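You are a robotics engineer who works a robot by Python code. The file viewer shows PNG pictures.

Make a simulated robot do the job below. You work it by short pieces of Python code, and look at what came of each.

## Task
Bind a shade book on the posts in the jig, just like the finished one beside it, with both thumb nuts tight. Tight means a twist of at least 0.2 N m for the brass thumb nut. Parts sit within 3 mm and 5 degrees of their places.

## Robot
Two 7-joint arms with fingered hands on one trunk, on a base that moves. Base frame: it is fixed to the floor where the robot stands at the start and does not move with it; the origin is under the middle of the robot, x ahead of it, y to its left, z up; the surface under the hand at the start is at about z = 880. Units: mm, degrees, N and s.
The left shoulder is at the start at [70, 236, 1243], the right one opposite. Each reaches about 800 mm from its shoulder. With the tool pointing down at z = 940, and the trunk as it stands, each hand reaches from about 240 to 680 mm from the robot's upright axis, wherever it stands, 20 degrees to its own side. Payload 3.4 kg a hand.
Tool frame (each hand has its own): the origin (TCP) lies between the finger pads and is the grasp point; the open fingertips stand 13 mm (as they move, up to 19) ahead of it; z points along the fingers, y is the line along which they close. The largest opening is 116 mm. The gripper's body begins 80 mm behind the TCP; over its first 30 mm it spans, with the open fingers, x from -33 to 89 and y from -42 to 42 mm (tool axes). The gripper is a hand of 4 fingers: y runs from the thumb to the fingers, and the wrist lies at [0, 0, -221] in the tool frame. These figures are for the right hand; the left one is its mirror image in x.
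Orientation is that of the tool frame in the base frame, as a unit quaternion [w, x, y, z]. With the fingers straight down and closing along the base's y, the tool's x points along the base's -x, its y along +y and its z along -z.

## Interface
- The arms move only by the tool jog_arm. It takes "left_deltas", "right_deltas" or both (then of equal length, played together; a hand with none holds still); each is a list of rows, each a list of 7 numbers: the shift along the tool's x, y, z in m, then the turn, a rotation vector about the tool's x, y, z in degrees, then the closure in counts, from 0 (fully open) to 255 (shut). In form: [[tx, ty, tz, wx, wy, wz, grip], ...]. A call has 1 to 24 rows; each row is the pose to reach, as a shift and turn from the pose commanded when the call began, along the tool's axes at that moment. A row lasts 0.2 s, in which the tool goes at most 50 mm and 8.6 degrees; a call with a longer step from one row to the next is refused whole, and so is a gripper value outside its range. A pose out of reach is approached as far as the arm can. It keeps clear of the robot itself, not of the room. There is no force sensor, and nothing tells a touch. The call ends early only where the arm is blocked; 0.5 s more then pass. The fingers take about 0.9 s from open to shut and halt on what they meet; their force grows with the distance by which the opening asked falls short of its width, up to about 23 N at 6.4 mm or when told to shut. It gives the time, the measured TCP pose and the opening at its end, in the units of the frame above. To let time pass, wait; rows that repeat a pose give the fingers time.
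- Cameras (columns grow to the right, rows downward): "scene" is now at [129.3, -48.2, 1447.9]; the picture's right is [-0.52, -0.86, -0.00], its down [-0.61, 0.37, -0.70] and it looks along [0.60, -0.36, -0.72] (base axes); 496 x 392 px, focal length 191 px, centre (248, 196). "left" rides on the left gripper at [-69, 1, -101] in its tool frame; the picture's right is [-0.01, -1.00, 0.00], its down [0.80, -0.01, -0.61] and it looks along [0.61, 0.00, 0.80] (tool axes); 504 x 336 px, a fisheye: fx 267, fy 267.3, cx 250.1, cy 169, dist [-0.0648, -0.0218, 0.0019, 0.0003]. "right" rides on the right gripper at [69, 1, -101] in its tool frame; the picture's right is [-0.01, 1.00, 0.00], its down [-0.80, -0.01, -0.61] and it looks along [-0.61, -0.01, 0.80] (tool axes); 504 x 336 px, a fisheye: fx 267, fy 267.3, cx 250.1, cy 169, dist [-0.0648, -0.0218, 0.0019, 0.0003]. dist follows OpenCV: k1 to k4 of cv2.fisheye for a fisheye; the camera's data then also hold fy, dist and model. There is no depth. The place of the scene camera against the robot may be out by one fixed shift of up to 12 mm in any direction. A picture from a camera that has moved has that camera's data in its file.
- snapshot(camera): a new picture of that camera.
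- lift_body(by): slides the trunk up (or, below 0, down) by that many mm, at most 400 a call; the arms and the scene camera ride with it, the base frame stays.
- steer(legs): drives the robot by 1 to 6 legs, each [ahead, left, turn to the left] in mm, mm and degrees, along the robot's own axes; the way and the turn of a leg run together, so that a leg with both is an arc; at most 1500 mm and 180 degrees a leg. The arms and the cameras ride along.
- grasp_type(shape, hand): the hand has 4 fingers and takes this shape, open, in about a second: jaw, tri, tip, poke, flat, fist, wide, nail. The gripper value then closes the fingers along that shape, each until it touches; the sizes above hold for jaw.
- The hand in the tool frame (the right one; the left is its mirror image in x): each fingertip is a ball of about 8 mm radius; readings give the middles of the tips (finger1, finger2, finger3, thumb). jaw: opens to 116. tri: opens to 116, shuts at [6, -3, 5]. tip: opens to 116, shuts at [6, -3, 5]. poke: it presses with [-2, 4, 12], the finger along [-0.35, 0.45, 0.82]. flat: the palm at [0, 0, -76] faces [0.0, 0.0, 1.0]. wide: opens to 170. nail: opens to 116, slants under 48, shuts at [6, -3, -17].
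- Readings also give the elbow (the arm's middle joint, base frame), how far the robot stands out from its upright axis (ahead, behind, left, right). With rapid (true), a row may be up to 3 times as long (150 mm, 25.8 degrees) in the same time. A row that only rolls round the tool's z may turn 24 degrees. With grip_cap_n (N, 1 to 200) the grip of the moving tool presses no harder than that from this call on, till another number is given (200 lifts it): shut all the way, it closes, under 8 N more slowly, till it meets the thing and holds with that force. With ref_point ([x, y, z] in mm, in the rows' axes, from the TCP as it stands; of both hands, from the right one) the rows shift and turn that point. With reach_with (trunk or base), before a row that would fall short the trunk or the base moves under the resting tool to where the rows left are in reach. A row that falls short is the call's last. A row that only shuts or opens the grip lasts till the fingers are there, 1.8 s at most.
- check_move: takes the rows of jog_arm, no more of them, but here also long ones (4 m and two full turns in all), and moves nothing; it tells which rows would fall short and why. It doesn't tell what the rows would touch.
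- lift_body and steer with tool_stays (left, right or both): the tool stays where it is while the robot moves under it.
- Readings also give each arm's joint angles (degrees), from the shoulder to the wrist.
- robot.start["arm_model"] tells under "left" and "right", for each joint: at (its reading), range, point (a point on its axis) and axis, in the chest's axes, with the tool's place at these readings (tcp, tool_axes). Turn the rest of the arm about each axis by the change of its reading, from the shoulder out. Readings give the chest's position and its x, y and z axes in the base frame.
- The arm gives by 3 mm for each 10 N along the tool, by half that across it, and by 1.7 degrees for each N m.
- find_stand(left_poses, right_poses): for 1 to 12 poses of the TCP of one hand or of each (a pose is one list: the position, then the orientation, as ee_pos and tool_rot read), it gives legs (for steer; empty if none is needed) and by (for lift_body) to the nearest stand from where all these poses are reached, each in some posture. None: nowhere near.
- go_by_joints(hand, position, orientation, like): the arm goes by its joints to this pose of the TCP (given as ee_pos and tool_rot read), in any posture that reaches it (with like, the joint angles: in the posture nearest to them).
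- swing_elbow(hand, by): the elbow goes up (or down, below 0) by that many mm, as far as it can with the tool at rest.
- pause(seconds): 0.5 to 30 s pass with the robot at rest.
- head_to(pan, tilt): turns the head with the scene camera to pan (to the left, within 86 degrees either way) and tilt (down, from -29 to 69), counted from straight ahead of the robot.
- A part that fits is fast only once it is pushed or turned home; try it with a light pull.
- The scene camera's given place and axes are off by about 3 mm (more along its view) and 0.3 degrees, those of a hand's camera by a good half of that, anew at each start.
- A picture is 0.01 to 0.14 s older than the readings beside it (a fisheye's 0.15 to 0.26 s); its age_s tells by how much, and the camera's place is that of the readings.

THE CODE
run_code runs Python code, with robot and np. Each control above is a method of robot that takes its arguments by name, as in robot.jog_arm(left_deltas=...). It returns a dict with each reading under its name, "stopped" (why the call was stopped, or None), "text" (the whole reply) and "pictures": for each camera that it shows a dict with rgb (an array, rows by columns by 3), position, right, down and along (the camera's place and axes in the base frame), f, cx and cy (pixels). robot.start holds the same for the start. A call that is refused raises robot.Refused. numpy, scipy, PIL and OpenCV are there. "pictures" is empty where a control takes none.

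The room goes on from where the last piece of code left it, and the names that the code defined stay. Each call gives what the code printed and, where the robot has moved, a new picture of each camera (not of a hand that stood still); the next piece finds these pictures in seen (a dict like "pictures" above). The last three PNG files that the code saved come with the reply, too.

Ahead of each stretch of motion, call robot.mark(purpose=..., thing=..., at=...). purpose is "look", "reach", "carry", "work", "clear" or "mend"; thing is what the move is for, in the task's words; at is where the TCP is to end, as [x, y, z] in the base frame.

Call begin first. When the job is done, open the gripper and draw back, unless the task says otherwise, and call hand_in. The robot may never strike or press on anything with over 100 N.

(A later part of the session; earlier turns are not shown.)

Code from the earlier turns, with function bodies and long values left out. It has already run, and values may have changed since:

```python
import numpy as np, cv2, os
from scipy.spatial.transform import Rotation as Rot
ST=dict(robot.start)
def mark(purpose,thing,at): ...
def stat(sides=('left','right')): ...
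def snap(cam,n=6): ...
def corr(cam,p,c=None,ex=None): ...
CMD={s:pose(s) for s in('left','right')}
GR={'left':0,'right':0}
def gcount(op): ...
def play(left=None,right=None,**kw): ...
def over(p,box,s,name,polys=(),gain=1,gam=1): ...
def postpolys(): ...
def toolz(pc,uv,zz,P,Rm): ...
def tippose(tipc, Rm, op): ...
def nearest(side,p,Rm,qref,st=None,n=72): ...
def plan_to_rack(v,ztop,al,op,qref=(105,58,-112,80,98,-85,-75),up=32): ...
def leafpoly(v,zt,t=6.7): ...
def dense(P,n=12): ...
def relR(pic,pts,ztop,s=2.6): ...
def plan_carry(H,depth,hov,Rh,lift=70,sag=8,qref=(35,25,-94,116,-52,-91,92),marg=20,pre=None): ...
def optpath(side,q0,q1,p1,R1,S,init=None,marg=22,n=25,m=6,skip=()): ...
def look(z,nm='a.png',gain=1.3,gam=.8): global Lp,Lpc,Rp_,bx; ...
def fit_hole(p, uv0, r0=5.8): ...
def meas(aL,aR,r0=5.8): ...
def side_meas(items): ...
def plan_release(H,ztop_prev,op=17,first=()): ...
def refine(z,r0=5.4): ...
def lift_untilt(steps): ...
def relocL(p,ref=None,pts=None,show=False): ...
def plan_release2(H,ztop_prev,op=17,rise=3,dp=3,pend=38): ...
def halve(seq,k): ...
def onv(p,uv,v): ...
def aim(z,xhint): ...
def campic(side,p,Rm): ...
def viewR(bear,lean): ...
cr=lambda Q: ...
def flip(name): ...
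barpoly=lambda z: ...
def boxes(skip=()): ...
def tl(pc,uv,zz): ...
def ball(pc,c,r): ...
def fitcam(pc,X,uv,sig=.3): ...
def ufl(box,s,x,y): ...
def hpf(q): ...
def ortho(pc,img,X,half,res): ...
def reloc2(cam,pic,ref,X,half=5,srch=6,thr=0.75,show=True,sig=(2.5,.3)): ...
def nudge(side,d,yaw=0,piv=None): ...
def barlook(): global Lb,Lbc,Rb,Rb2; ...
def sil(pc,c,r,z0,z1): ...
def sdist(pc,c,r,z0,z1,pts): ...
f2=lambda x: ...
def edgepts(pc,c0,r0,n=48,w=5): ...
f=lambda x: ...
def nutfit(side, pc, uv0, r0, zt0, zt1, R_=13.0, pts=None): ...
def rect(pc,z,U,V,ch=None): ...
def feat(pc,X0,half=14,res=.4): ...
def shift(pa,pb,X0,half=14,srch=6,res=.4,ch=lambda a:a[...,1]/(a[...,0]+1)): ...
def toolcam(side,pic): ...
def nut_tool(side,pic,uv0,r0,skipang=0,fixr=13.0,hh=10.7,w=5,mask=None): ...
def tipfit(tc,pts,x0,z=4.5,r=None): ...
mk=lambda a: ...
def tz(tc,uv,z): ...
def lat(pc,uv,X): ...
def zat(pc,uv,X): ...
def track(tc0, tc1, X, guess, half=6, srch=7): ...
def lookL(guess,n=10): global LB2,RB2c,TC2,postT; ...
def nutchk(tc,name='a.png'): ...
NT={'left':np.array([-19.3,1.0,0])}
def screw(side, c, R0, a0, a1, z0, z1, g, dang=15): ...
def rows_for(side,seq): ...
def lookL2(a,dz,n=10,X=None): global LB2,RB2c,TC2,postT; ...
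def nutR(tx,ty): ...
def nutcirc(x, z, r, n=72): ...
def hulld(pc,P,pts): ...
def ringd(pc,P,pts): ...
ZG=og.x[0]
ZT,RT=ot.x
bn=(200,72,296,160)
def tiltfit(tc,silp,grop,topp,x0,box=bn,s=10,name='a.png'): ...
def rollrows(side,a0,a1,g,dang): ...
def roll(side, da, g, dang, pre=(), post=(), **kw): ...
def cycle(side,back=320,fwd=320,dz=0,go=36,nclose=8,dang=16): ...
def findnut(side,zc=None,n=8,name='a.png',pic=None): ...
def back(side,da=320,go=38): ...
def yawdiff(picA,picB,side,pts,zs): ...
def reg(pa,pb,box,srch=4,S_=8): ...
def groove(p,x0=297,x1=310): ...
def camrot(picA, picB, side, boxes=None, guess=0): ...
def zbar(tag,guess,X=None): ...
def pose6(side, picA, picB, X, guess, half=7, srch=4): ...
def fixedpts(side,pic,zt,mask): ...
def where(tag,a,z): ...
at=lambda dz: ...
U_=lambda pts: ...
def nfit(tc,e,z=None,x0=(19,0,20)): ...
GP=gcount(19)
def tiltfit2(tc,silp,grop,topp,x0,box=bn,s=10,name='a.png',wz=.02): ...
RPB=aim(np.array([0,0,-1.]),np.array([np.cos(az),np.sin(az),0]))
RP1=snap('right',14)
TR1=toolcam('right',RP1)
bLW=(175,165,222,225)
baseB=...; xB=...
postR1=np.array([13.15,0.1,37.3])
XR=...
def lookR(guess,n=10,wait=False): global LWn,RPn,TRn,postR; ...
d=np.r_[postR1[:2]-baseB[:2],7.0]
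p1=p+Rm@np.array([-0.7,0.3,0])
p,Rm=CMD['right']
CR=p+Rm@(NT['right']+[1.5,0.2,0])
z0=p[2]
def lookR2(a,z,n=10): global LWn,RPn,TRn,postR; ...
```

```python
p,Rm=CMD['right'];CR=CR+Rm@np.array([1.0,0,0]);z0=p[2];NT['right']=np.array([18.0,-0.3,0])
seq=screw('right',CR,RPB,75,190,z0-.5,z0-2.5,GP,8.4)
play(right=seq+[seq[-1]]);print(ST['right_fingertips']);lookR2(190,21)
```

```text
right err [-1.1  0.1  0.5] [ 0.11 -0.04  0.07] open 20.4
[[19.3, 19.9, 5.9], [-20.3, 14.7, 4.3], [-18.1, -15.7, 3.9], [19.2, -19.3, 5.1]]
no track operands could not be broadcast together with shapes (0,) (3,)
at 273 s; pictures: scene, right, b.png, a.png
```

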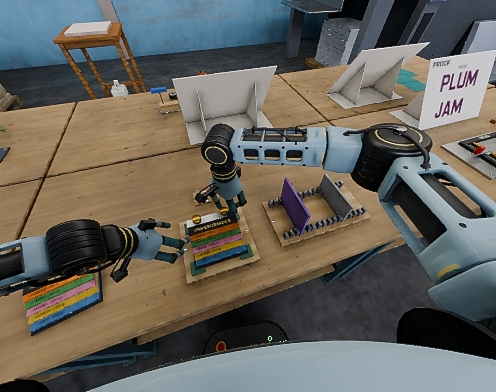

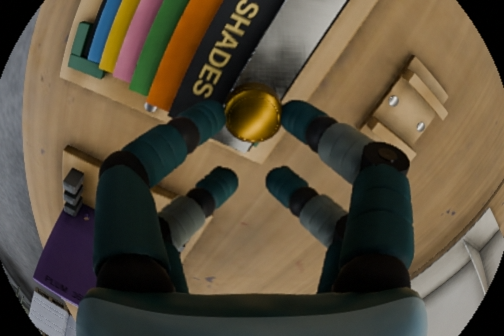

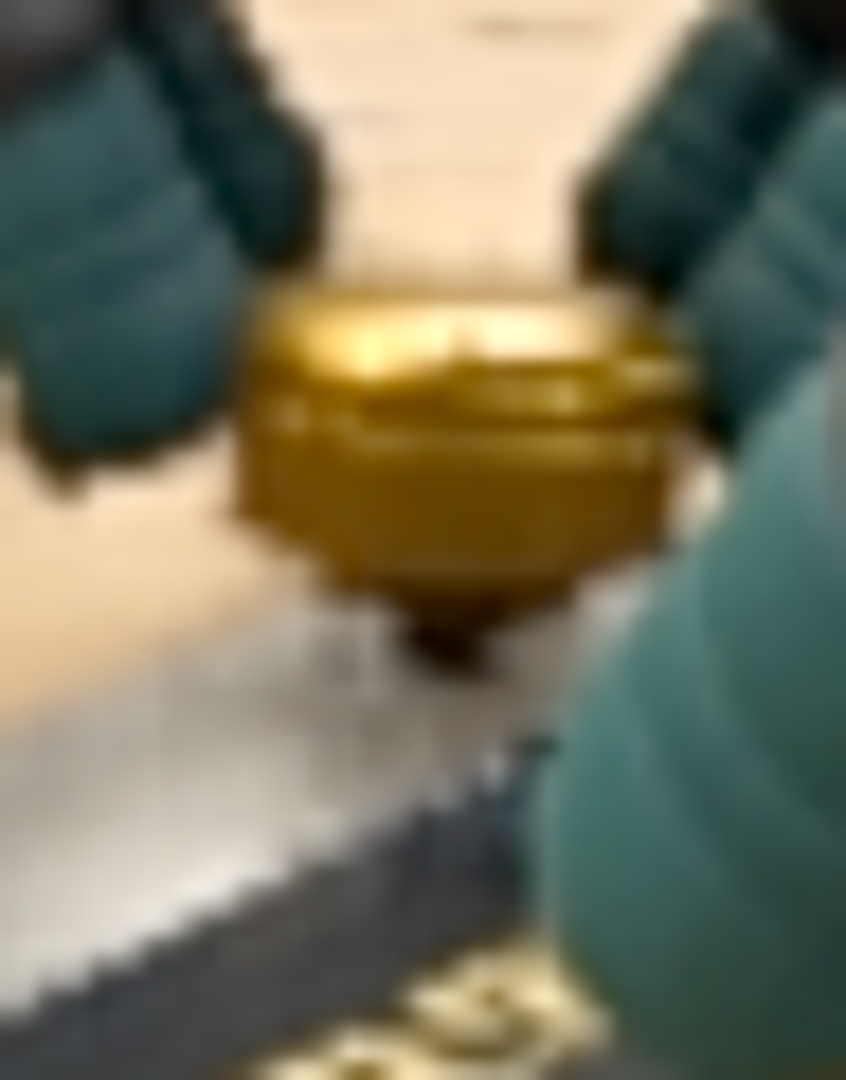

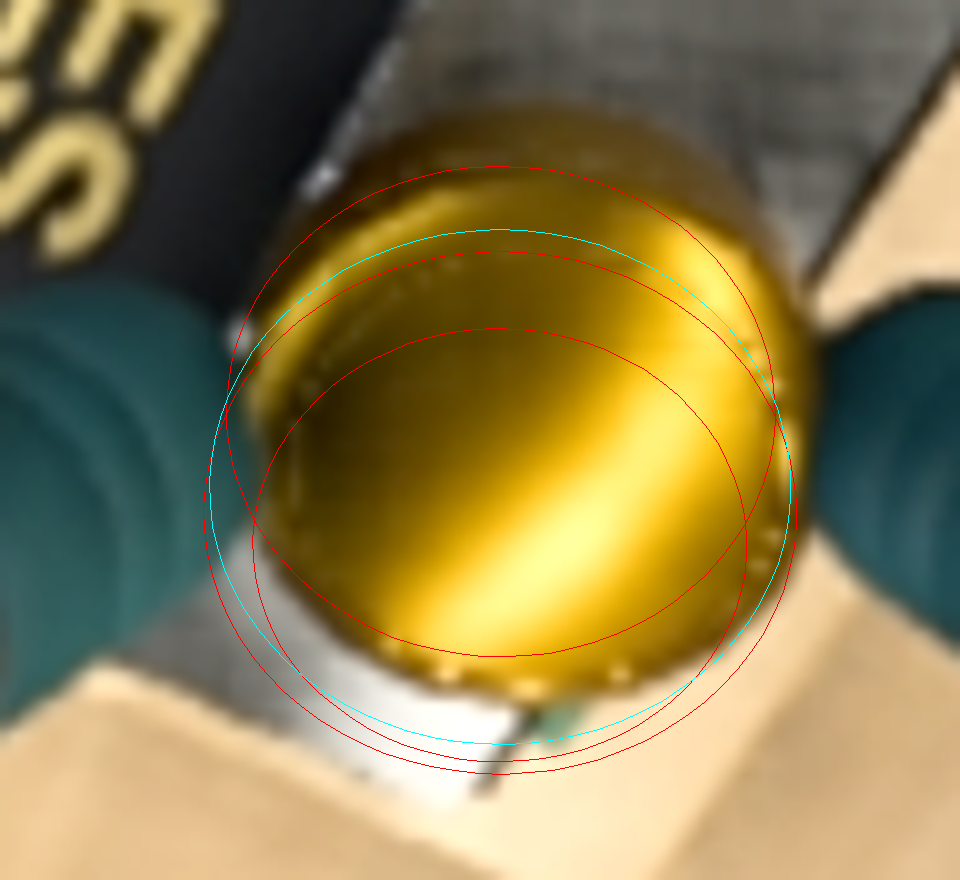

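```python
p,Rm=CMD['right'];zR0=p[2];g=gcount(36);NT['right']=np.array([19.0,0,0])
CR=p+Rm@np.array([19.0+0.8,0.5,0])
seq=screw('right',CR,RPB,190,-5,zR0+10,zR0+10,g,20)
play(right=[(p,Rm,g)])
play(right=[(p+[0,0,6],Rm,g)]+seq+[seq[-1]],rapid=True);stat();print(ST["right joints allow a turn about the tool's z of"])
def nutR_(z,name='a.png'):
    global RPn,TRn,postR
    RPn=snap('right',12);TRn=toolcam('right',RPn)
    x=pose6('right',RP1,RPn,XR,[1.5,1,z-37.3,0,0,5],srch=5);c=np.r_[NT['right'][:2],0];postR=Rot.from_rotvec(np.radians(x[3:])).apply(postR1-c)+c+x[:3];print('post in tool',postR.round(2))
    return postR
postR=nutR_(32)
x0=np.r_[postR[:2],postR[2]-14.2,0,0];over(TRn,(200,55,300,150),10,'a.png',[(nutcirc(x0,z,r),'red') for z,r in((-5.35,13),(5.35,13),(ZT,RT))]+[(nutcirc(x0,ZG,13),'cyan')],gain=1.5,gam=.8)
LWa=corr('left',snap('left',14));over(LWa,bLW,18,'b.png',gain=1.6,gam=.7);flip('b.png')
```

```text
right err [-0.4  0.4 -0.7] [-0.15 -0.07  0.32] open 35.7
right err [ 0.8 -1.1 -2.1] [-0.25 -0.07  0.07] open 35.9
t 277.1 stand [ 190.  -100.7   -9.8 1246.8]
left [589.7 -10.3 963.8] x [ 0.52 -0.66  0.55] z [ 0.34 -0.43 -0.84] open 59.3 q [77.0, 78.8, -101.3, 143.7, -129.3, 48.9, 123.6] elbow [ 421.  365. 1221.]
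right [ 628.7 -148.3  970.8] x [ 0.71 -0.71  0.  ] z [ 0. -0. -1.] open 35.9 q [87.6, 11.2, -96.7, 88.6, 87.6, -82.8, -157.2] elbow [ 484. -415. 1234.]
[330.0, -10.0]
  n 10 of 12 scene move [ 3.48  0.58 -8.02 -0.37 -0.26  1.66] mad 0.1
post in tool [16.46  0.75 29.25]
at 277 s; pictures: scene, right, a.png, b.png
```

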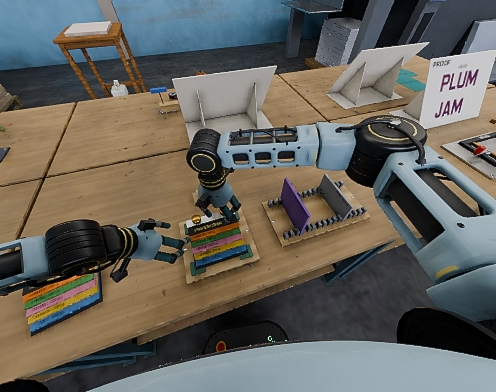

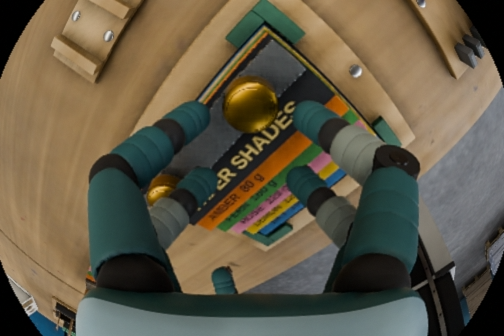

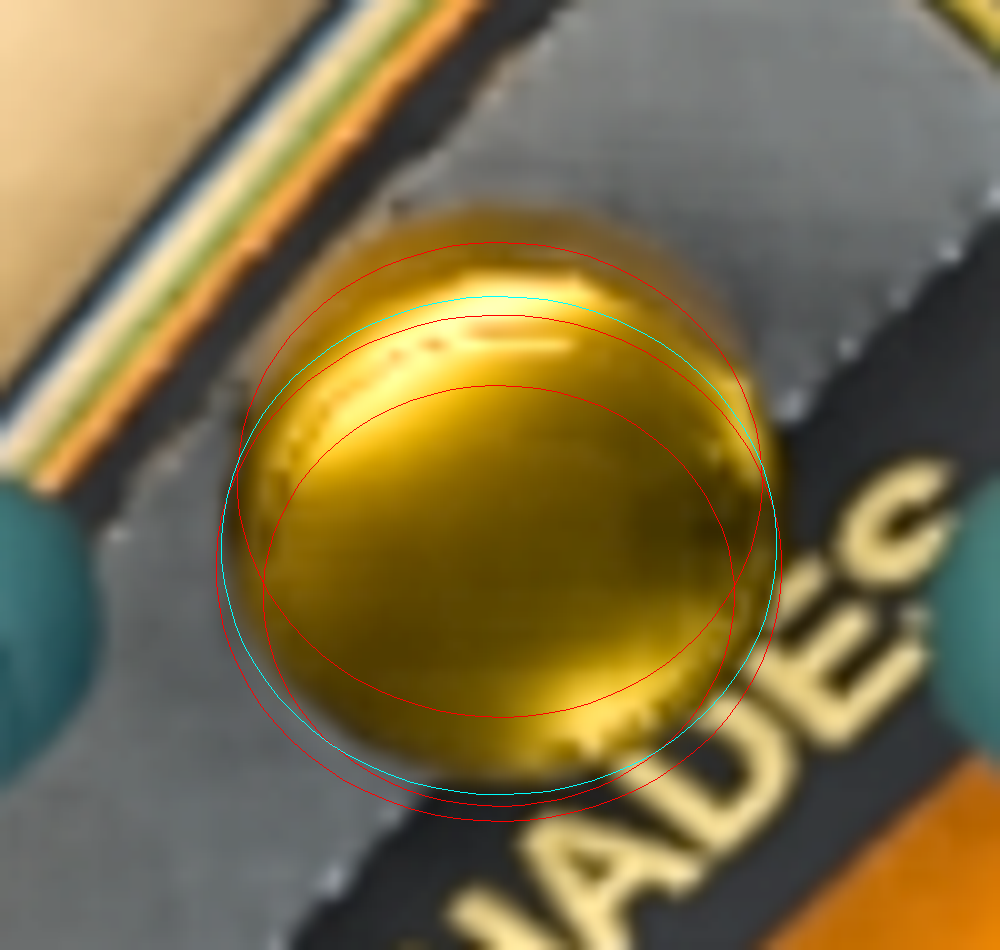

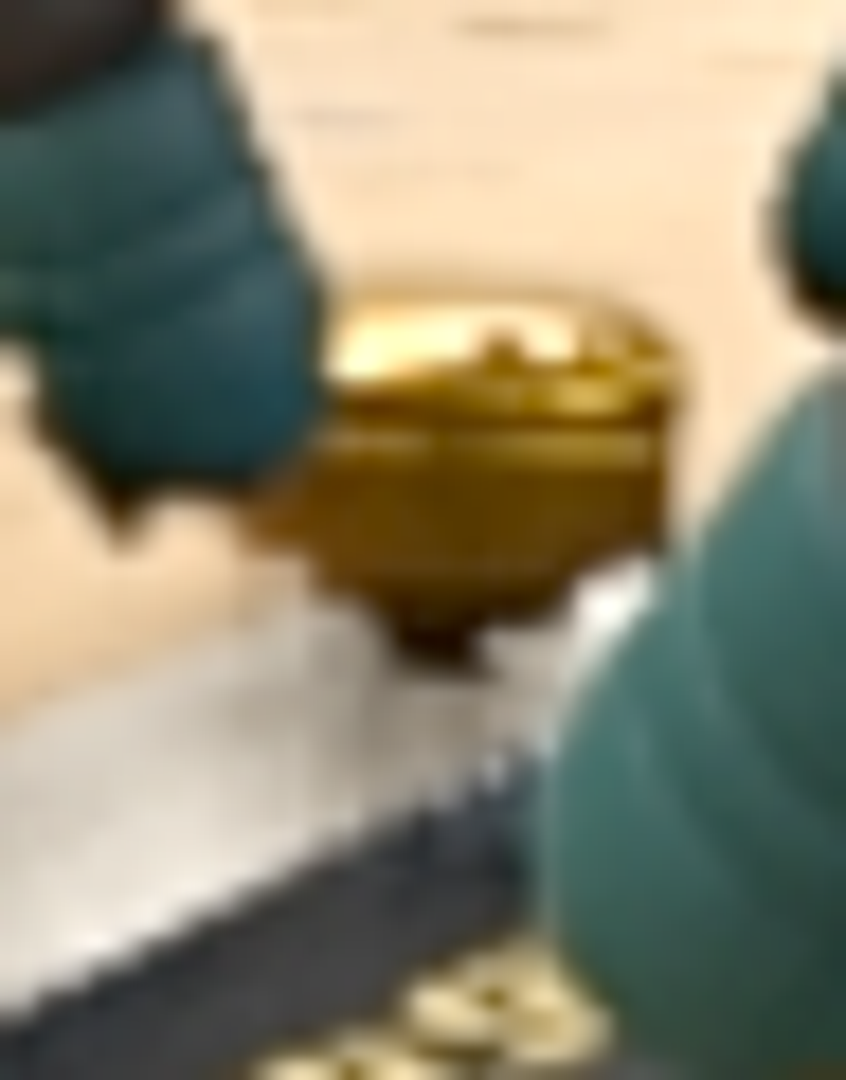

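```python
p,Rm=CMD['right'];pc=p+Rm@np.array([1.8,-0.6,0]);GW=gcount(14.3);zC=p[2]+1.7   # command height of first rim contact
atR=lambda z:np.r_[pc[:2],z]
play(right=[(atR(zC+3),Rm,g),(atR(zC+3),Rm,GW),(atR(zC+3),Rm,GW),(atR(zC),Rm,GW),(atR(zC-3.5),Rm,GW),(atR(zC-7),Rm,GW),(atR(zC-7),Rm,GW)]);print(ST['right_fingertips'])
postR=nutR_(28.5);over(TRn,(150,50,350,200),5.5,'a.png',gain=1.7,gam=.7)
LWn=corr('left',snap('left',14));over(LWn,bLW,18,'b.png',gain=1.6,gam=.7);flip('b.png')
```

```text
right err [-2.1  0.1  1.2] [-0.41 -0.27 -0.09] open 14.1
[[18.7, 14.5, 3.7], [-19.7, 14.5, 5.2], [-19.1, -15.1, 5.1], [17.4, -14.3, 5.3]]
  n 6 of 12 scene move [ 2.24  2.71 -8.84  0.04 -0.22  4.78] mad 0.06
post in tool [15.26  2.29 28.44]
at 280 s; pictures: scene, right, a.png, b.png
```

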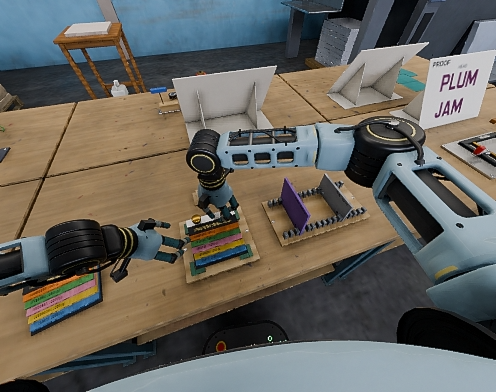

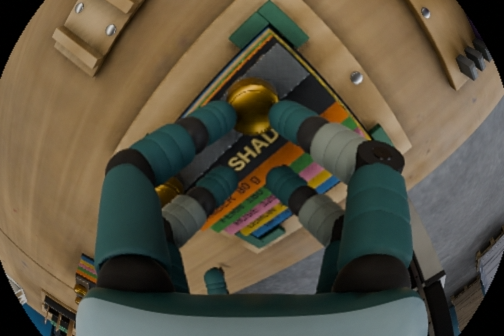

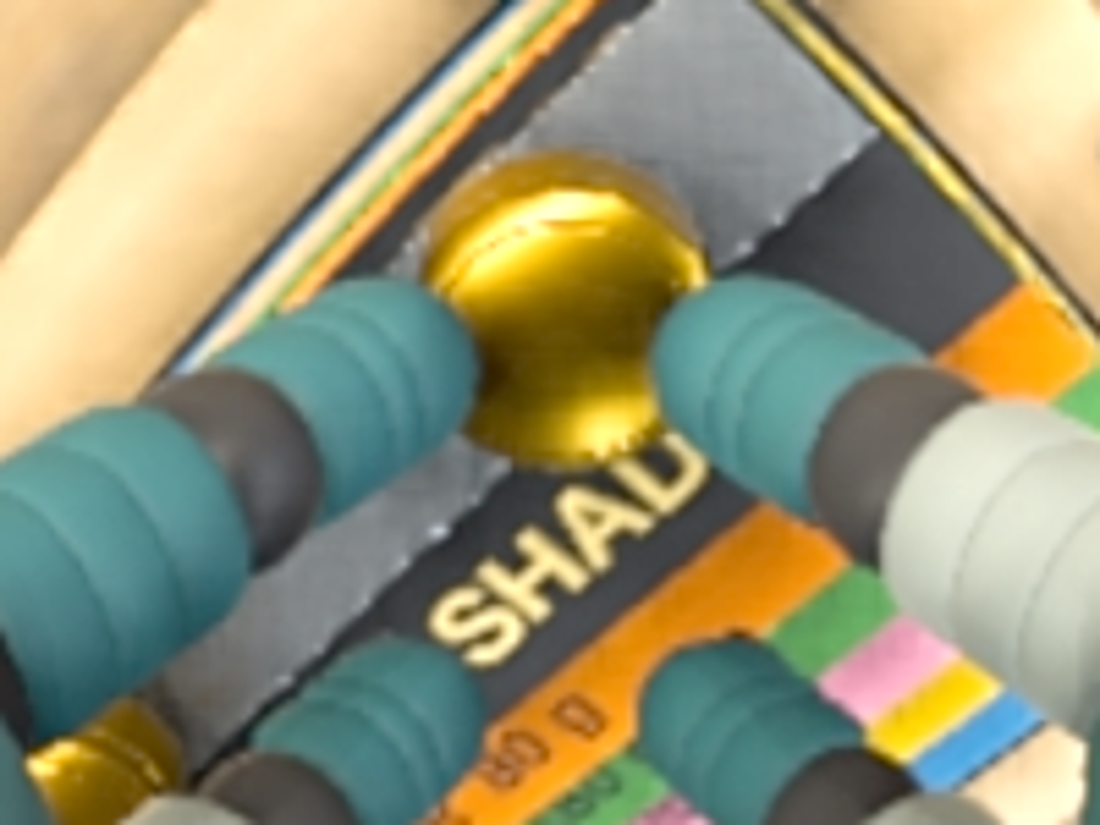

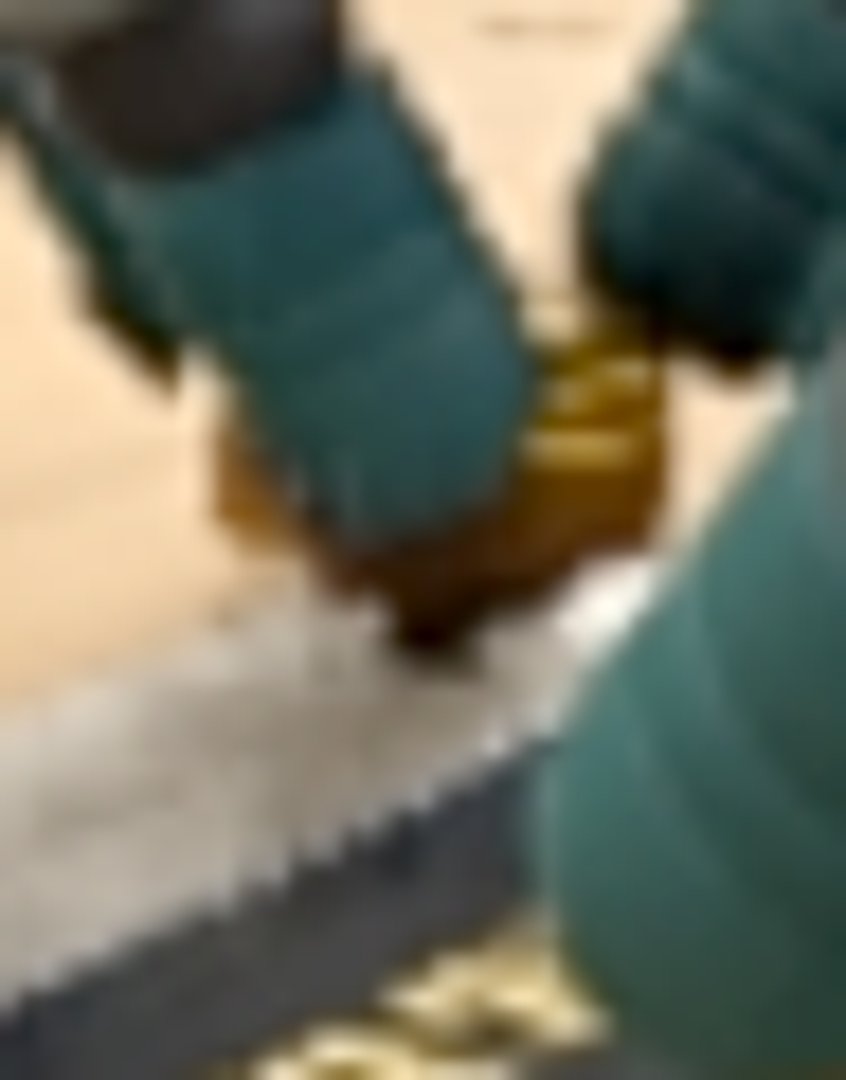

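```python
def grooveB(p,x0=187,x1=200):
    a=p['rgb'][186:212,x0:x1].astype(float);return a[...,1].mean(1)[::-1].round().astype(int)
p,Rm=CMD['right'];CR=p+Rm@NT['right']
seq=screw('right',CR,RPB,-5,315,p[2],p[2]-1.0,GW,16)
play(right=seq+[seq[-1]]*3,rapid=True);stat();print(ST['right_fingertips'])
RPn=snap('right',10);TRn=toolcam('right',RPn);over(TRn,(150,50,350,200),5.5,'a.png',gain=1.7,gam=.7)
LWb=corr('left',snap('left',14));over(LWb,bLW,18,'b.png',gain=1.6,gam=.7);flip('b.png')
print(grooveB(LWa));print(grooveB(LWb));print(reg(LWa,LWb,(196,147,232,170)))
```

```text
right err [-0.8  1.1  2. ] [-0.1  -0.13  0.27] open 14.4
t 284.6 stand [ 190.  -100.7   -9.8 1243.9]
left [588.5  -9.7 963.8] x [ 0.52 -0.66  0.55] z [ 0.34 -0.43 -0.84] open 59.3 q [76.7, 78.9, -100.3, 143.8, -128.5, 49.3, 123.2] elbow [ 419.  365. 1220.]
right [ 623.3 -158.8  968.6] x [ 1.   -0.08  0.  ] z [ 0. -0. -1.] open 14.4 q [83.6, 14.1, -92.3, 91.4, 83.4, -86.3, 162.4] elbow [ 479. -429. 1212.]
[[19.0, 16.1, 5.5], [-19.7, 14.5, 5.2], [-19.1, -15.1, 5.1], [19.1, -15.5, 5.3]]
[134 126 112  99 124 129 112  65  60  49  25  45  35  21  21  21  21  20  26  35  44  47  58  59  60  69]
[29 27 25 25 37 58 63 34 30 26 15 16 18 17 16 16 15 14 17 33 46 47 49 53 57 62]
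(np.float64(-0.625), np.float64(-0.25), 0.94)
at 285 s; pictures: scene, right, a.png, b.png
```

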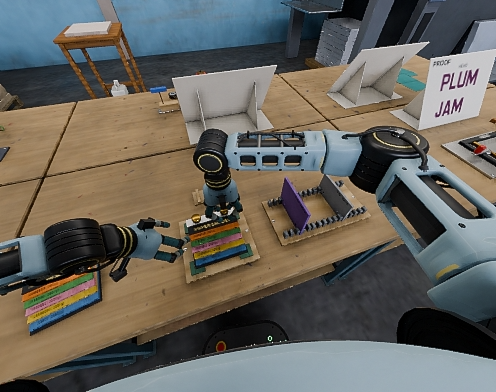

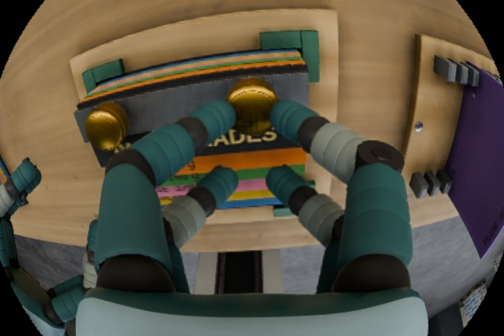

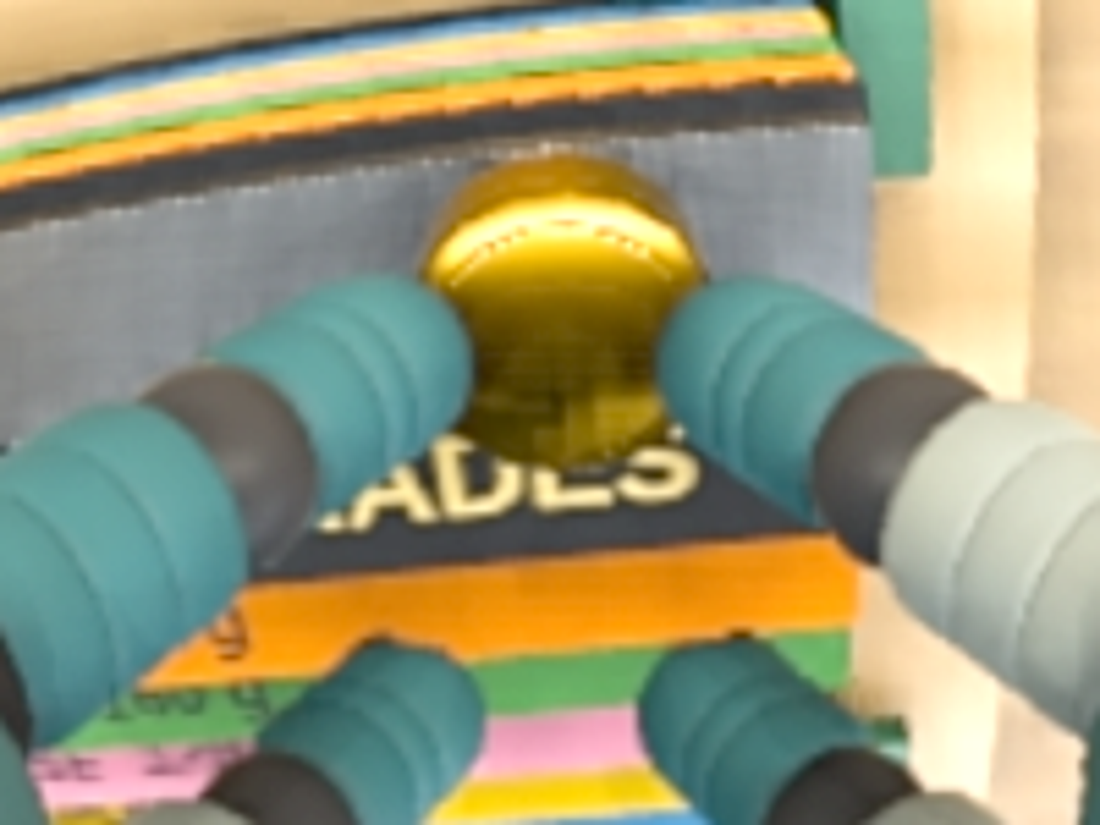

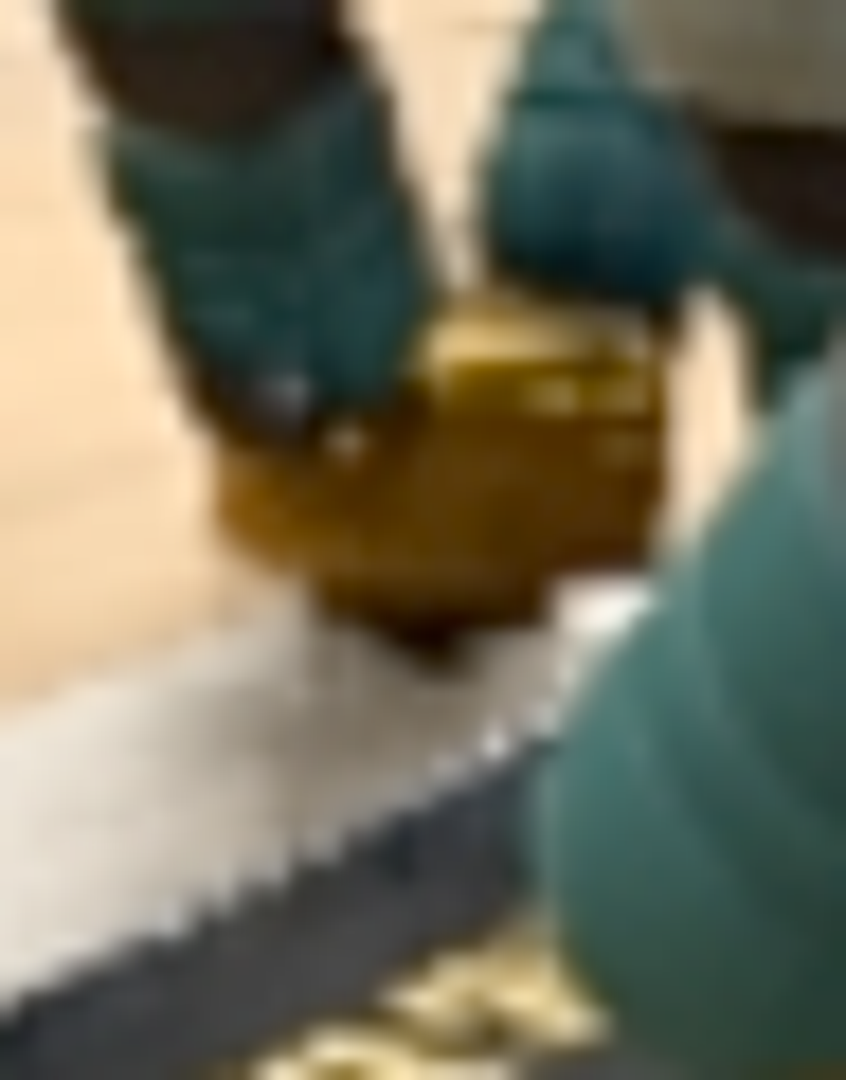

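```python
REND=[RPn];LEND=[LWb]
XE=[tz(toolcam('right',RPn),uv,27.5+dz) for uv,dz in(((232,137),4),((246,138),4),((262,136),4),((273,135),4),((306,74),0),((302,147),4),((190,180),13),((172,178),13),((78,112),0),((305,64),4))]
def strokeR(zpress,dz=-0.9,a1=315):
    p,Rm=CMD['right'];zl=zpress+11
    seq=screw('right',CR,RPB,A_R[0],-5,zl,zl,GW,20)
    play(right=[(np.r_[p[:2],p[2]+6],Rm,GW),(np.r_[p[:2],zl],Rm,GW)]+seq+[seq[-1]]+[(np.r_[seq[-1][0][:2],z],seq[-1][1],GW) for z in(zl-4,zl-8,zpress)],rapid=True)
    seq=screw('right',CR,RPB,-5,a1,zpress,zpress+dz,GW,16);play(right=seq+[seq[-1]]*3,rapid=True);A_R[0]=a1
def endR():
    global RPn,TRn
    RPn=snap('right',10);TRn=toolcam('right',RPn);over(TRn,(150,50,350,200),5.5,'a.png',gain=1.7,gam=.7)
    x=pose6('right',REND[0],RPn,XE,[0,0,-.9*len(REND),0,0,0]);REND.append(RPn)
    L=corr('left',snap('left',14));LEND.append(L);over(L,bLW,18,'b.png',gain=1.6,gam=.7);flip('b.png');print(grooveB(L),reg(LWa,L,(196,147,232,170)))
A_R=[315]
strokeR(CMD['right'][0][2]);print(ST['right_fingertips']);endR()
```

```text
right err [-1.6 -1.8  2.4] [-0.16 -0.2  -0.19] open 14.7
right err [-1.6  0.5  2.1] [ 0.15 -0.21  0.27] open 14.7
[[19.1, 14.8, 4.3], [-19.7, 14.5, 5.2], [-19.1, -15.1, 5.1], [18.9, -14.6, 3.8]]
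  n 10 of 10 scene move [-0.38 -0.65 -0.12 -0.13 -0.08  0.03] mad 0.05
[26 21 18 17 25 46 66 70 47 39 47 23 20 23 18 17 17 17 17 20 29 42 40 44 50 50] (np.float64(-0.625), np.float64(-0.125), 0.94)
at 294 s; pictures: scene, a.png, b.png
```

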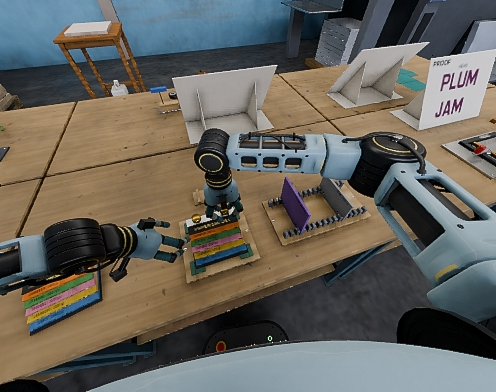

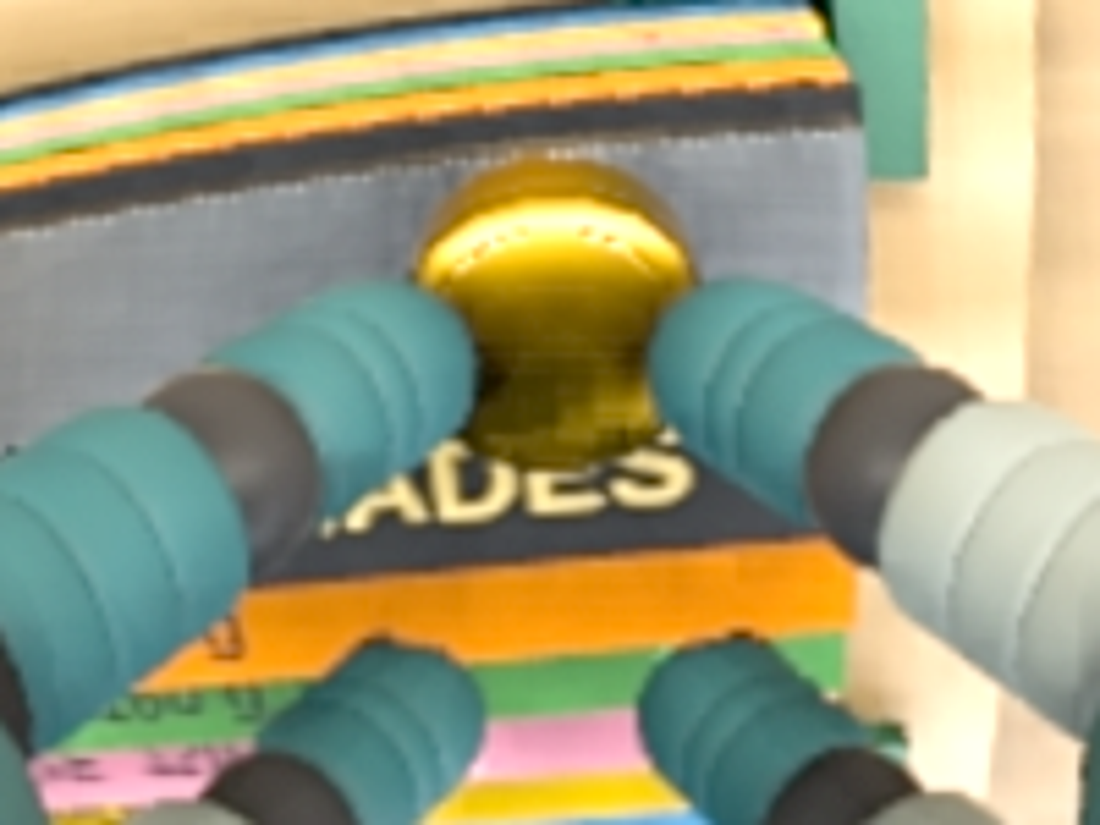

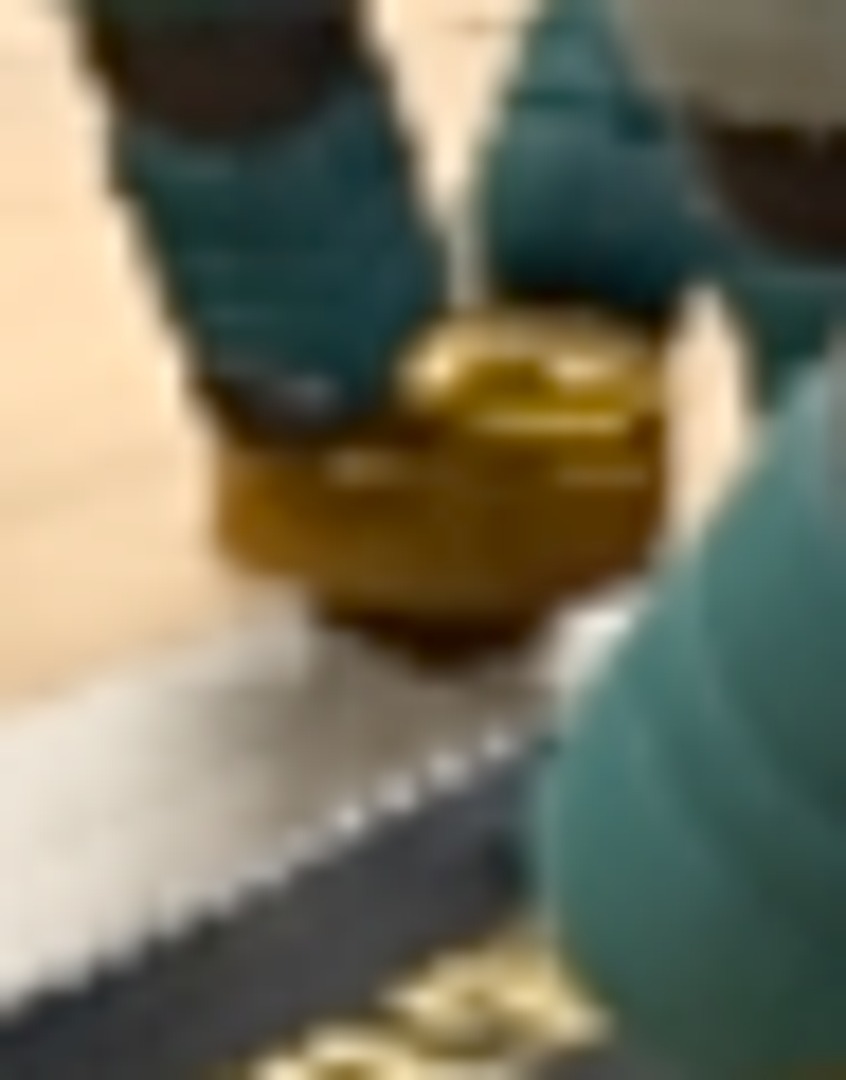

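```python
strokeR(CMD['right'][0][2]);print(ST['right_fingertips']);endR()
over(LEND[-1],bLW,18,'c.png',gain=1.6,gam=.7);flip('c.png')
strokeR(CMD['right'][0][2]);print(ST['right_fingertips']);endR()
```

```text
right err [ 0.4 -2.   1.2] [-0.16 -0.2   0.07] open 14.8
right err [-1.3 -0.4  1. ] [ 0.16 -0.32  0.16] open 14.0
[[19.2, 14.7, 5.1], [-19.7, 14.5, 5.2], [-19.1, -15.1, 5.1], [18.6, -16.1, 4.9]]
  n 9 of 10 scene move [-0.45 -0.43 -0.58  0.   -0.3   0.07] mad 0.07
[36 32 26 16 14 20 38 66 57 41 28 20 16 20 31 20 15 14 14 15 21 33 36 41 45 48] (np.float64(-0.875), np.float64(-0.125), 0.96)
right err [-1.6  0.2  3.1] [-0.27 -0.18  0.23] open 14.9
right err [-1.2 -1.   2.8] [ 0.16 -0.32  0.05] open 14.0
[[18.9, 16.3, 5.0], [-19.7, 14.5, 5.2], [-19.1, -15.1, 5.1], [19.1, -14.5, 5.0]]
  n 7 of 10 scene move [ 0.02 -0.14 -2.1  -0.38 -0.07 -0.13] mad 0.06
[45 39 32 24 21 23 31 48 58 47 28 39 27 14 17 16 14 14 14 14 15 19 30 34 35 46] (np.float64(-1.0), np.float64(-0.125), 0.95)
at 314 s; pictures: scene, c.png, a.png, b.png
```

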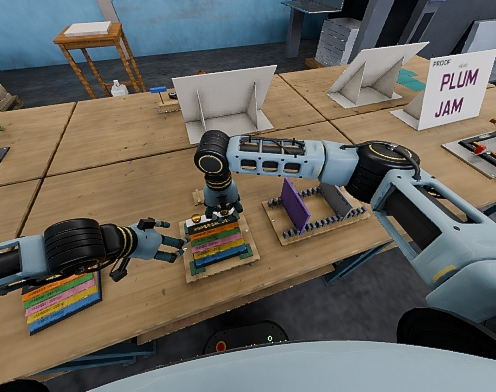

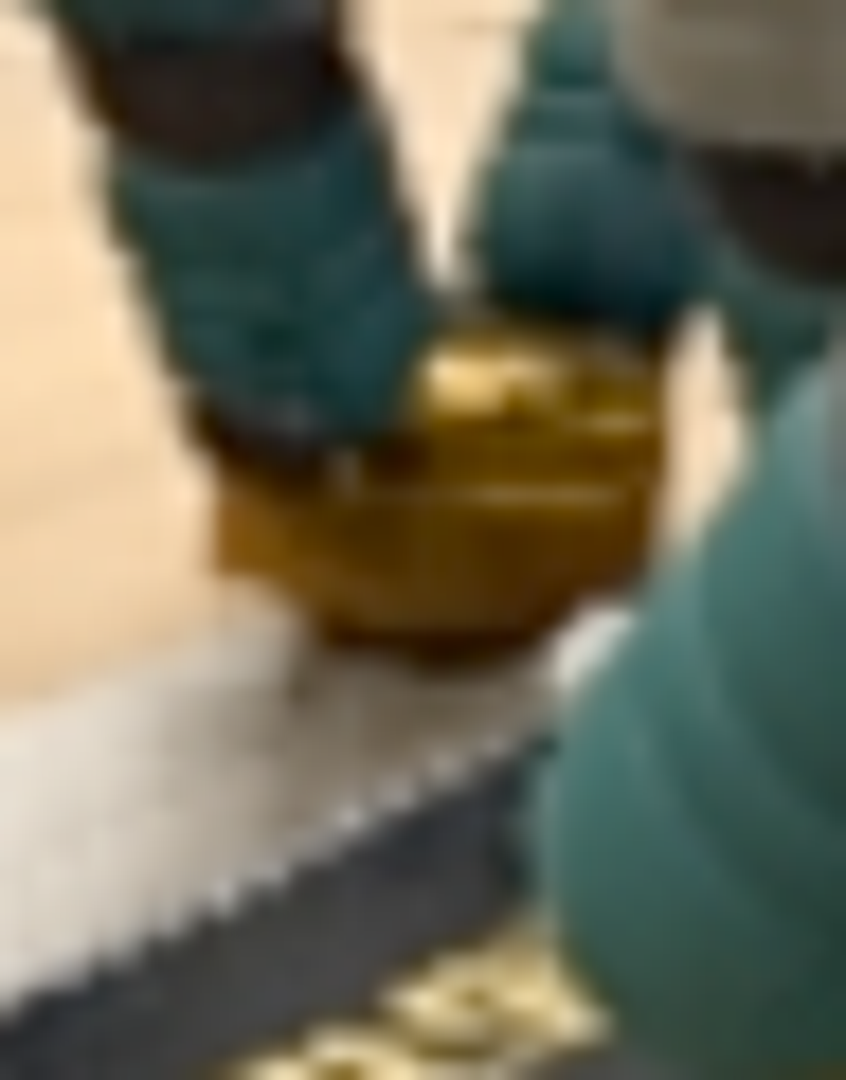

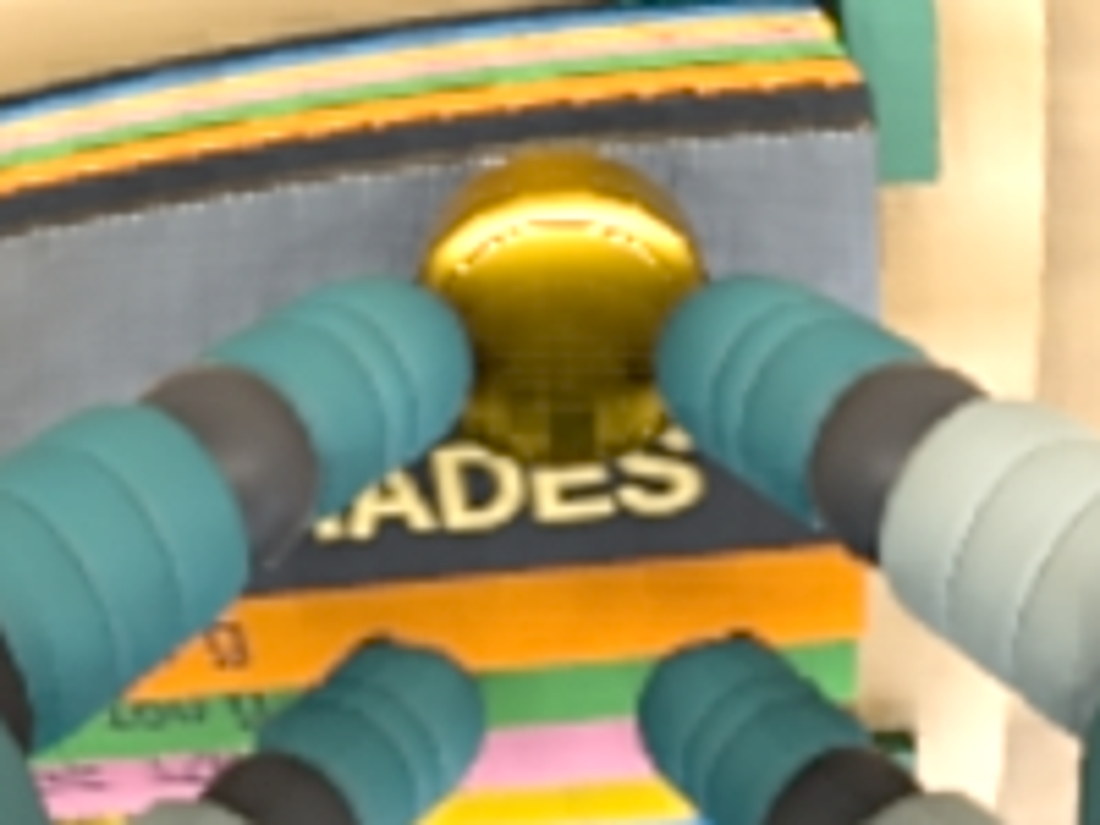

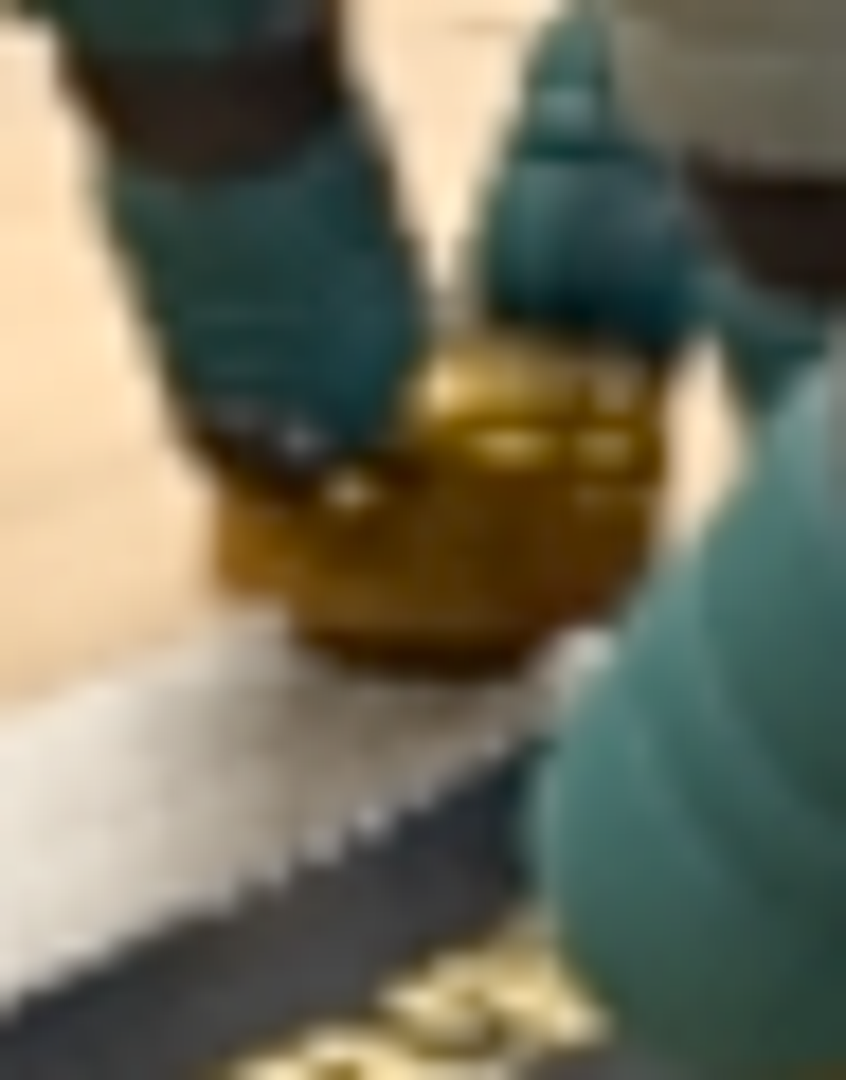

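```python
import inspect
stat()
print(CMD, GR, CR, A_R, GW)
```

```text
t 313.7 stand [ 190.  -100.7   -9.8 1244.1]
left [588.6  -9.8 963.8] x [ 0.52 -0.66  0.55] z [ 0.34 -0.43 -0.84] open 59.3 q [76.7, 78.9, -100.4, 143.8, -128.5, 49.3, 123.2] elbow [ 422.  366. 1220.]
right [ 623.  -160.9  966.7] x [ 1.   -0.09  0.01] z [ 0.01  0.   -1.  ] open 14.0 q [77.7, 14.3, -86.1, 91.7, 77.7, -90.7, 161.9] elbow [ 474. -431. 1188.]
{'left': (array([590., -12., 965.]), array([[ 0.52, -0.79,  0.34],
       [-0.66, -0.62, -0.43],
       [ 0.54,  0.  , -0.84]])), 'right': (array([ 624.11, -159.9 ,  963.86]), array([[ 1.  , -0.09,  0.  ],
       [-0.09, -1.  ,  0.  ],
       [ 0.  ,  0.  , -1.  ]]))} {'left': np.float64(123.10344827586206), 'right': 223.56465517241378} [ 643.03 -161.56  967.56] [315] 223.56465517241378
at 314 s; pictures: none, as the robot has not moved
```

```python
print(strokeR.__code__.co_filename, strokeR.__code__.co_firstlineno, endR.__code__.co_firstlineno)
print(len(REND),len(LEND))
Rn=corr('right',snap('right',10)); Ln=corr('left',snap('left',14))
from PIL import Image
Image.fromarray(np.clip(Rn['rgb'],0,255).astype(np.uint8)).resize((1008,672),Image.LANCZOS).save('a.png')
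Image.fromarray(np.clip(Ln['rgb'][::-1,::-1],0,255).astype(np.uint8)).resize((1008,672),Image.LANCZOS).save('c.png')
over(Ln,bLW,18,'b.png',gain=1.6,gam=.7);flip('b.png')
```

```text
code174 3 8
4 4
at 314 s; pictures: a.png, c.png, b.png
```

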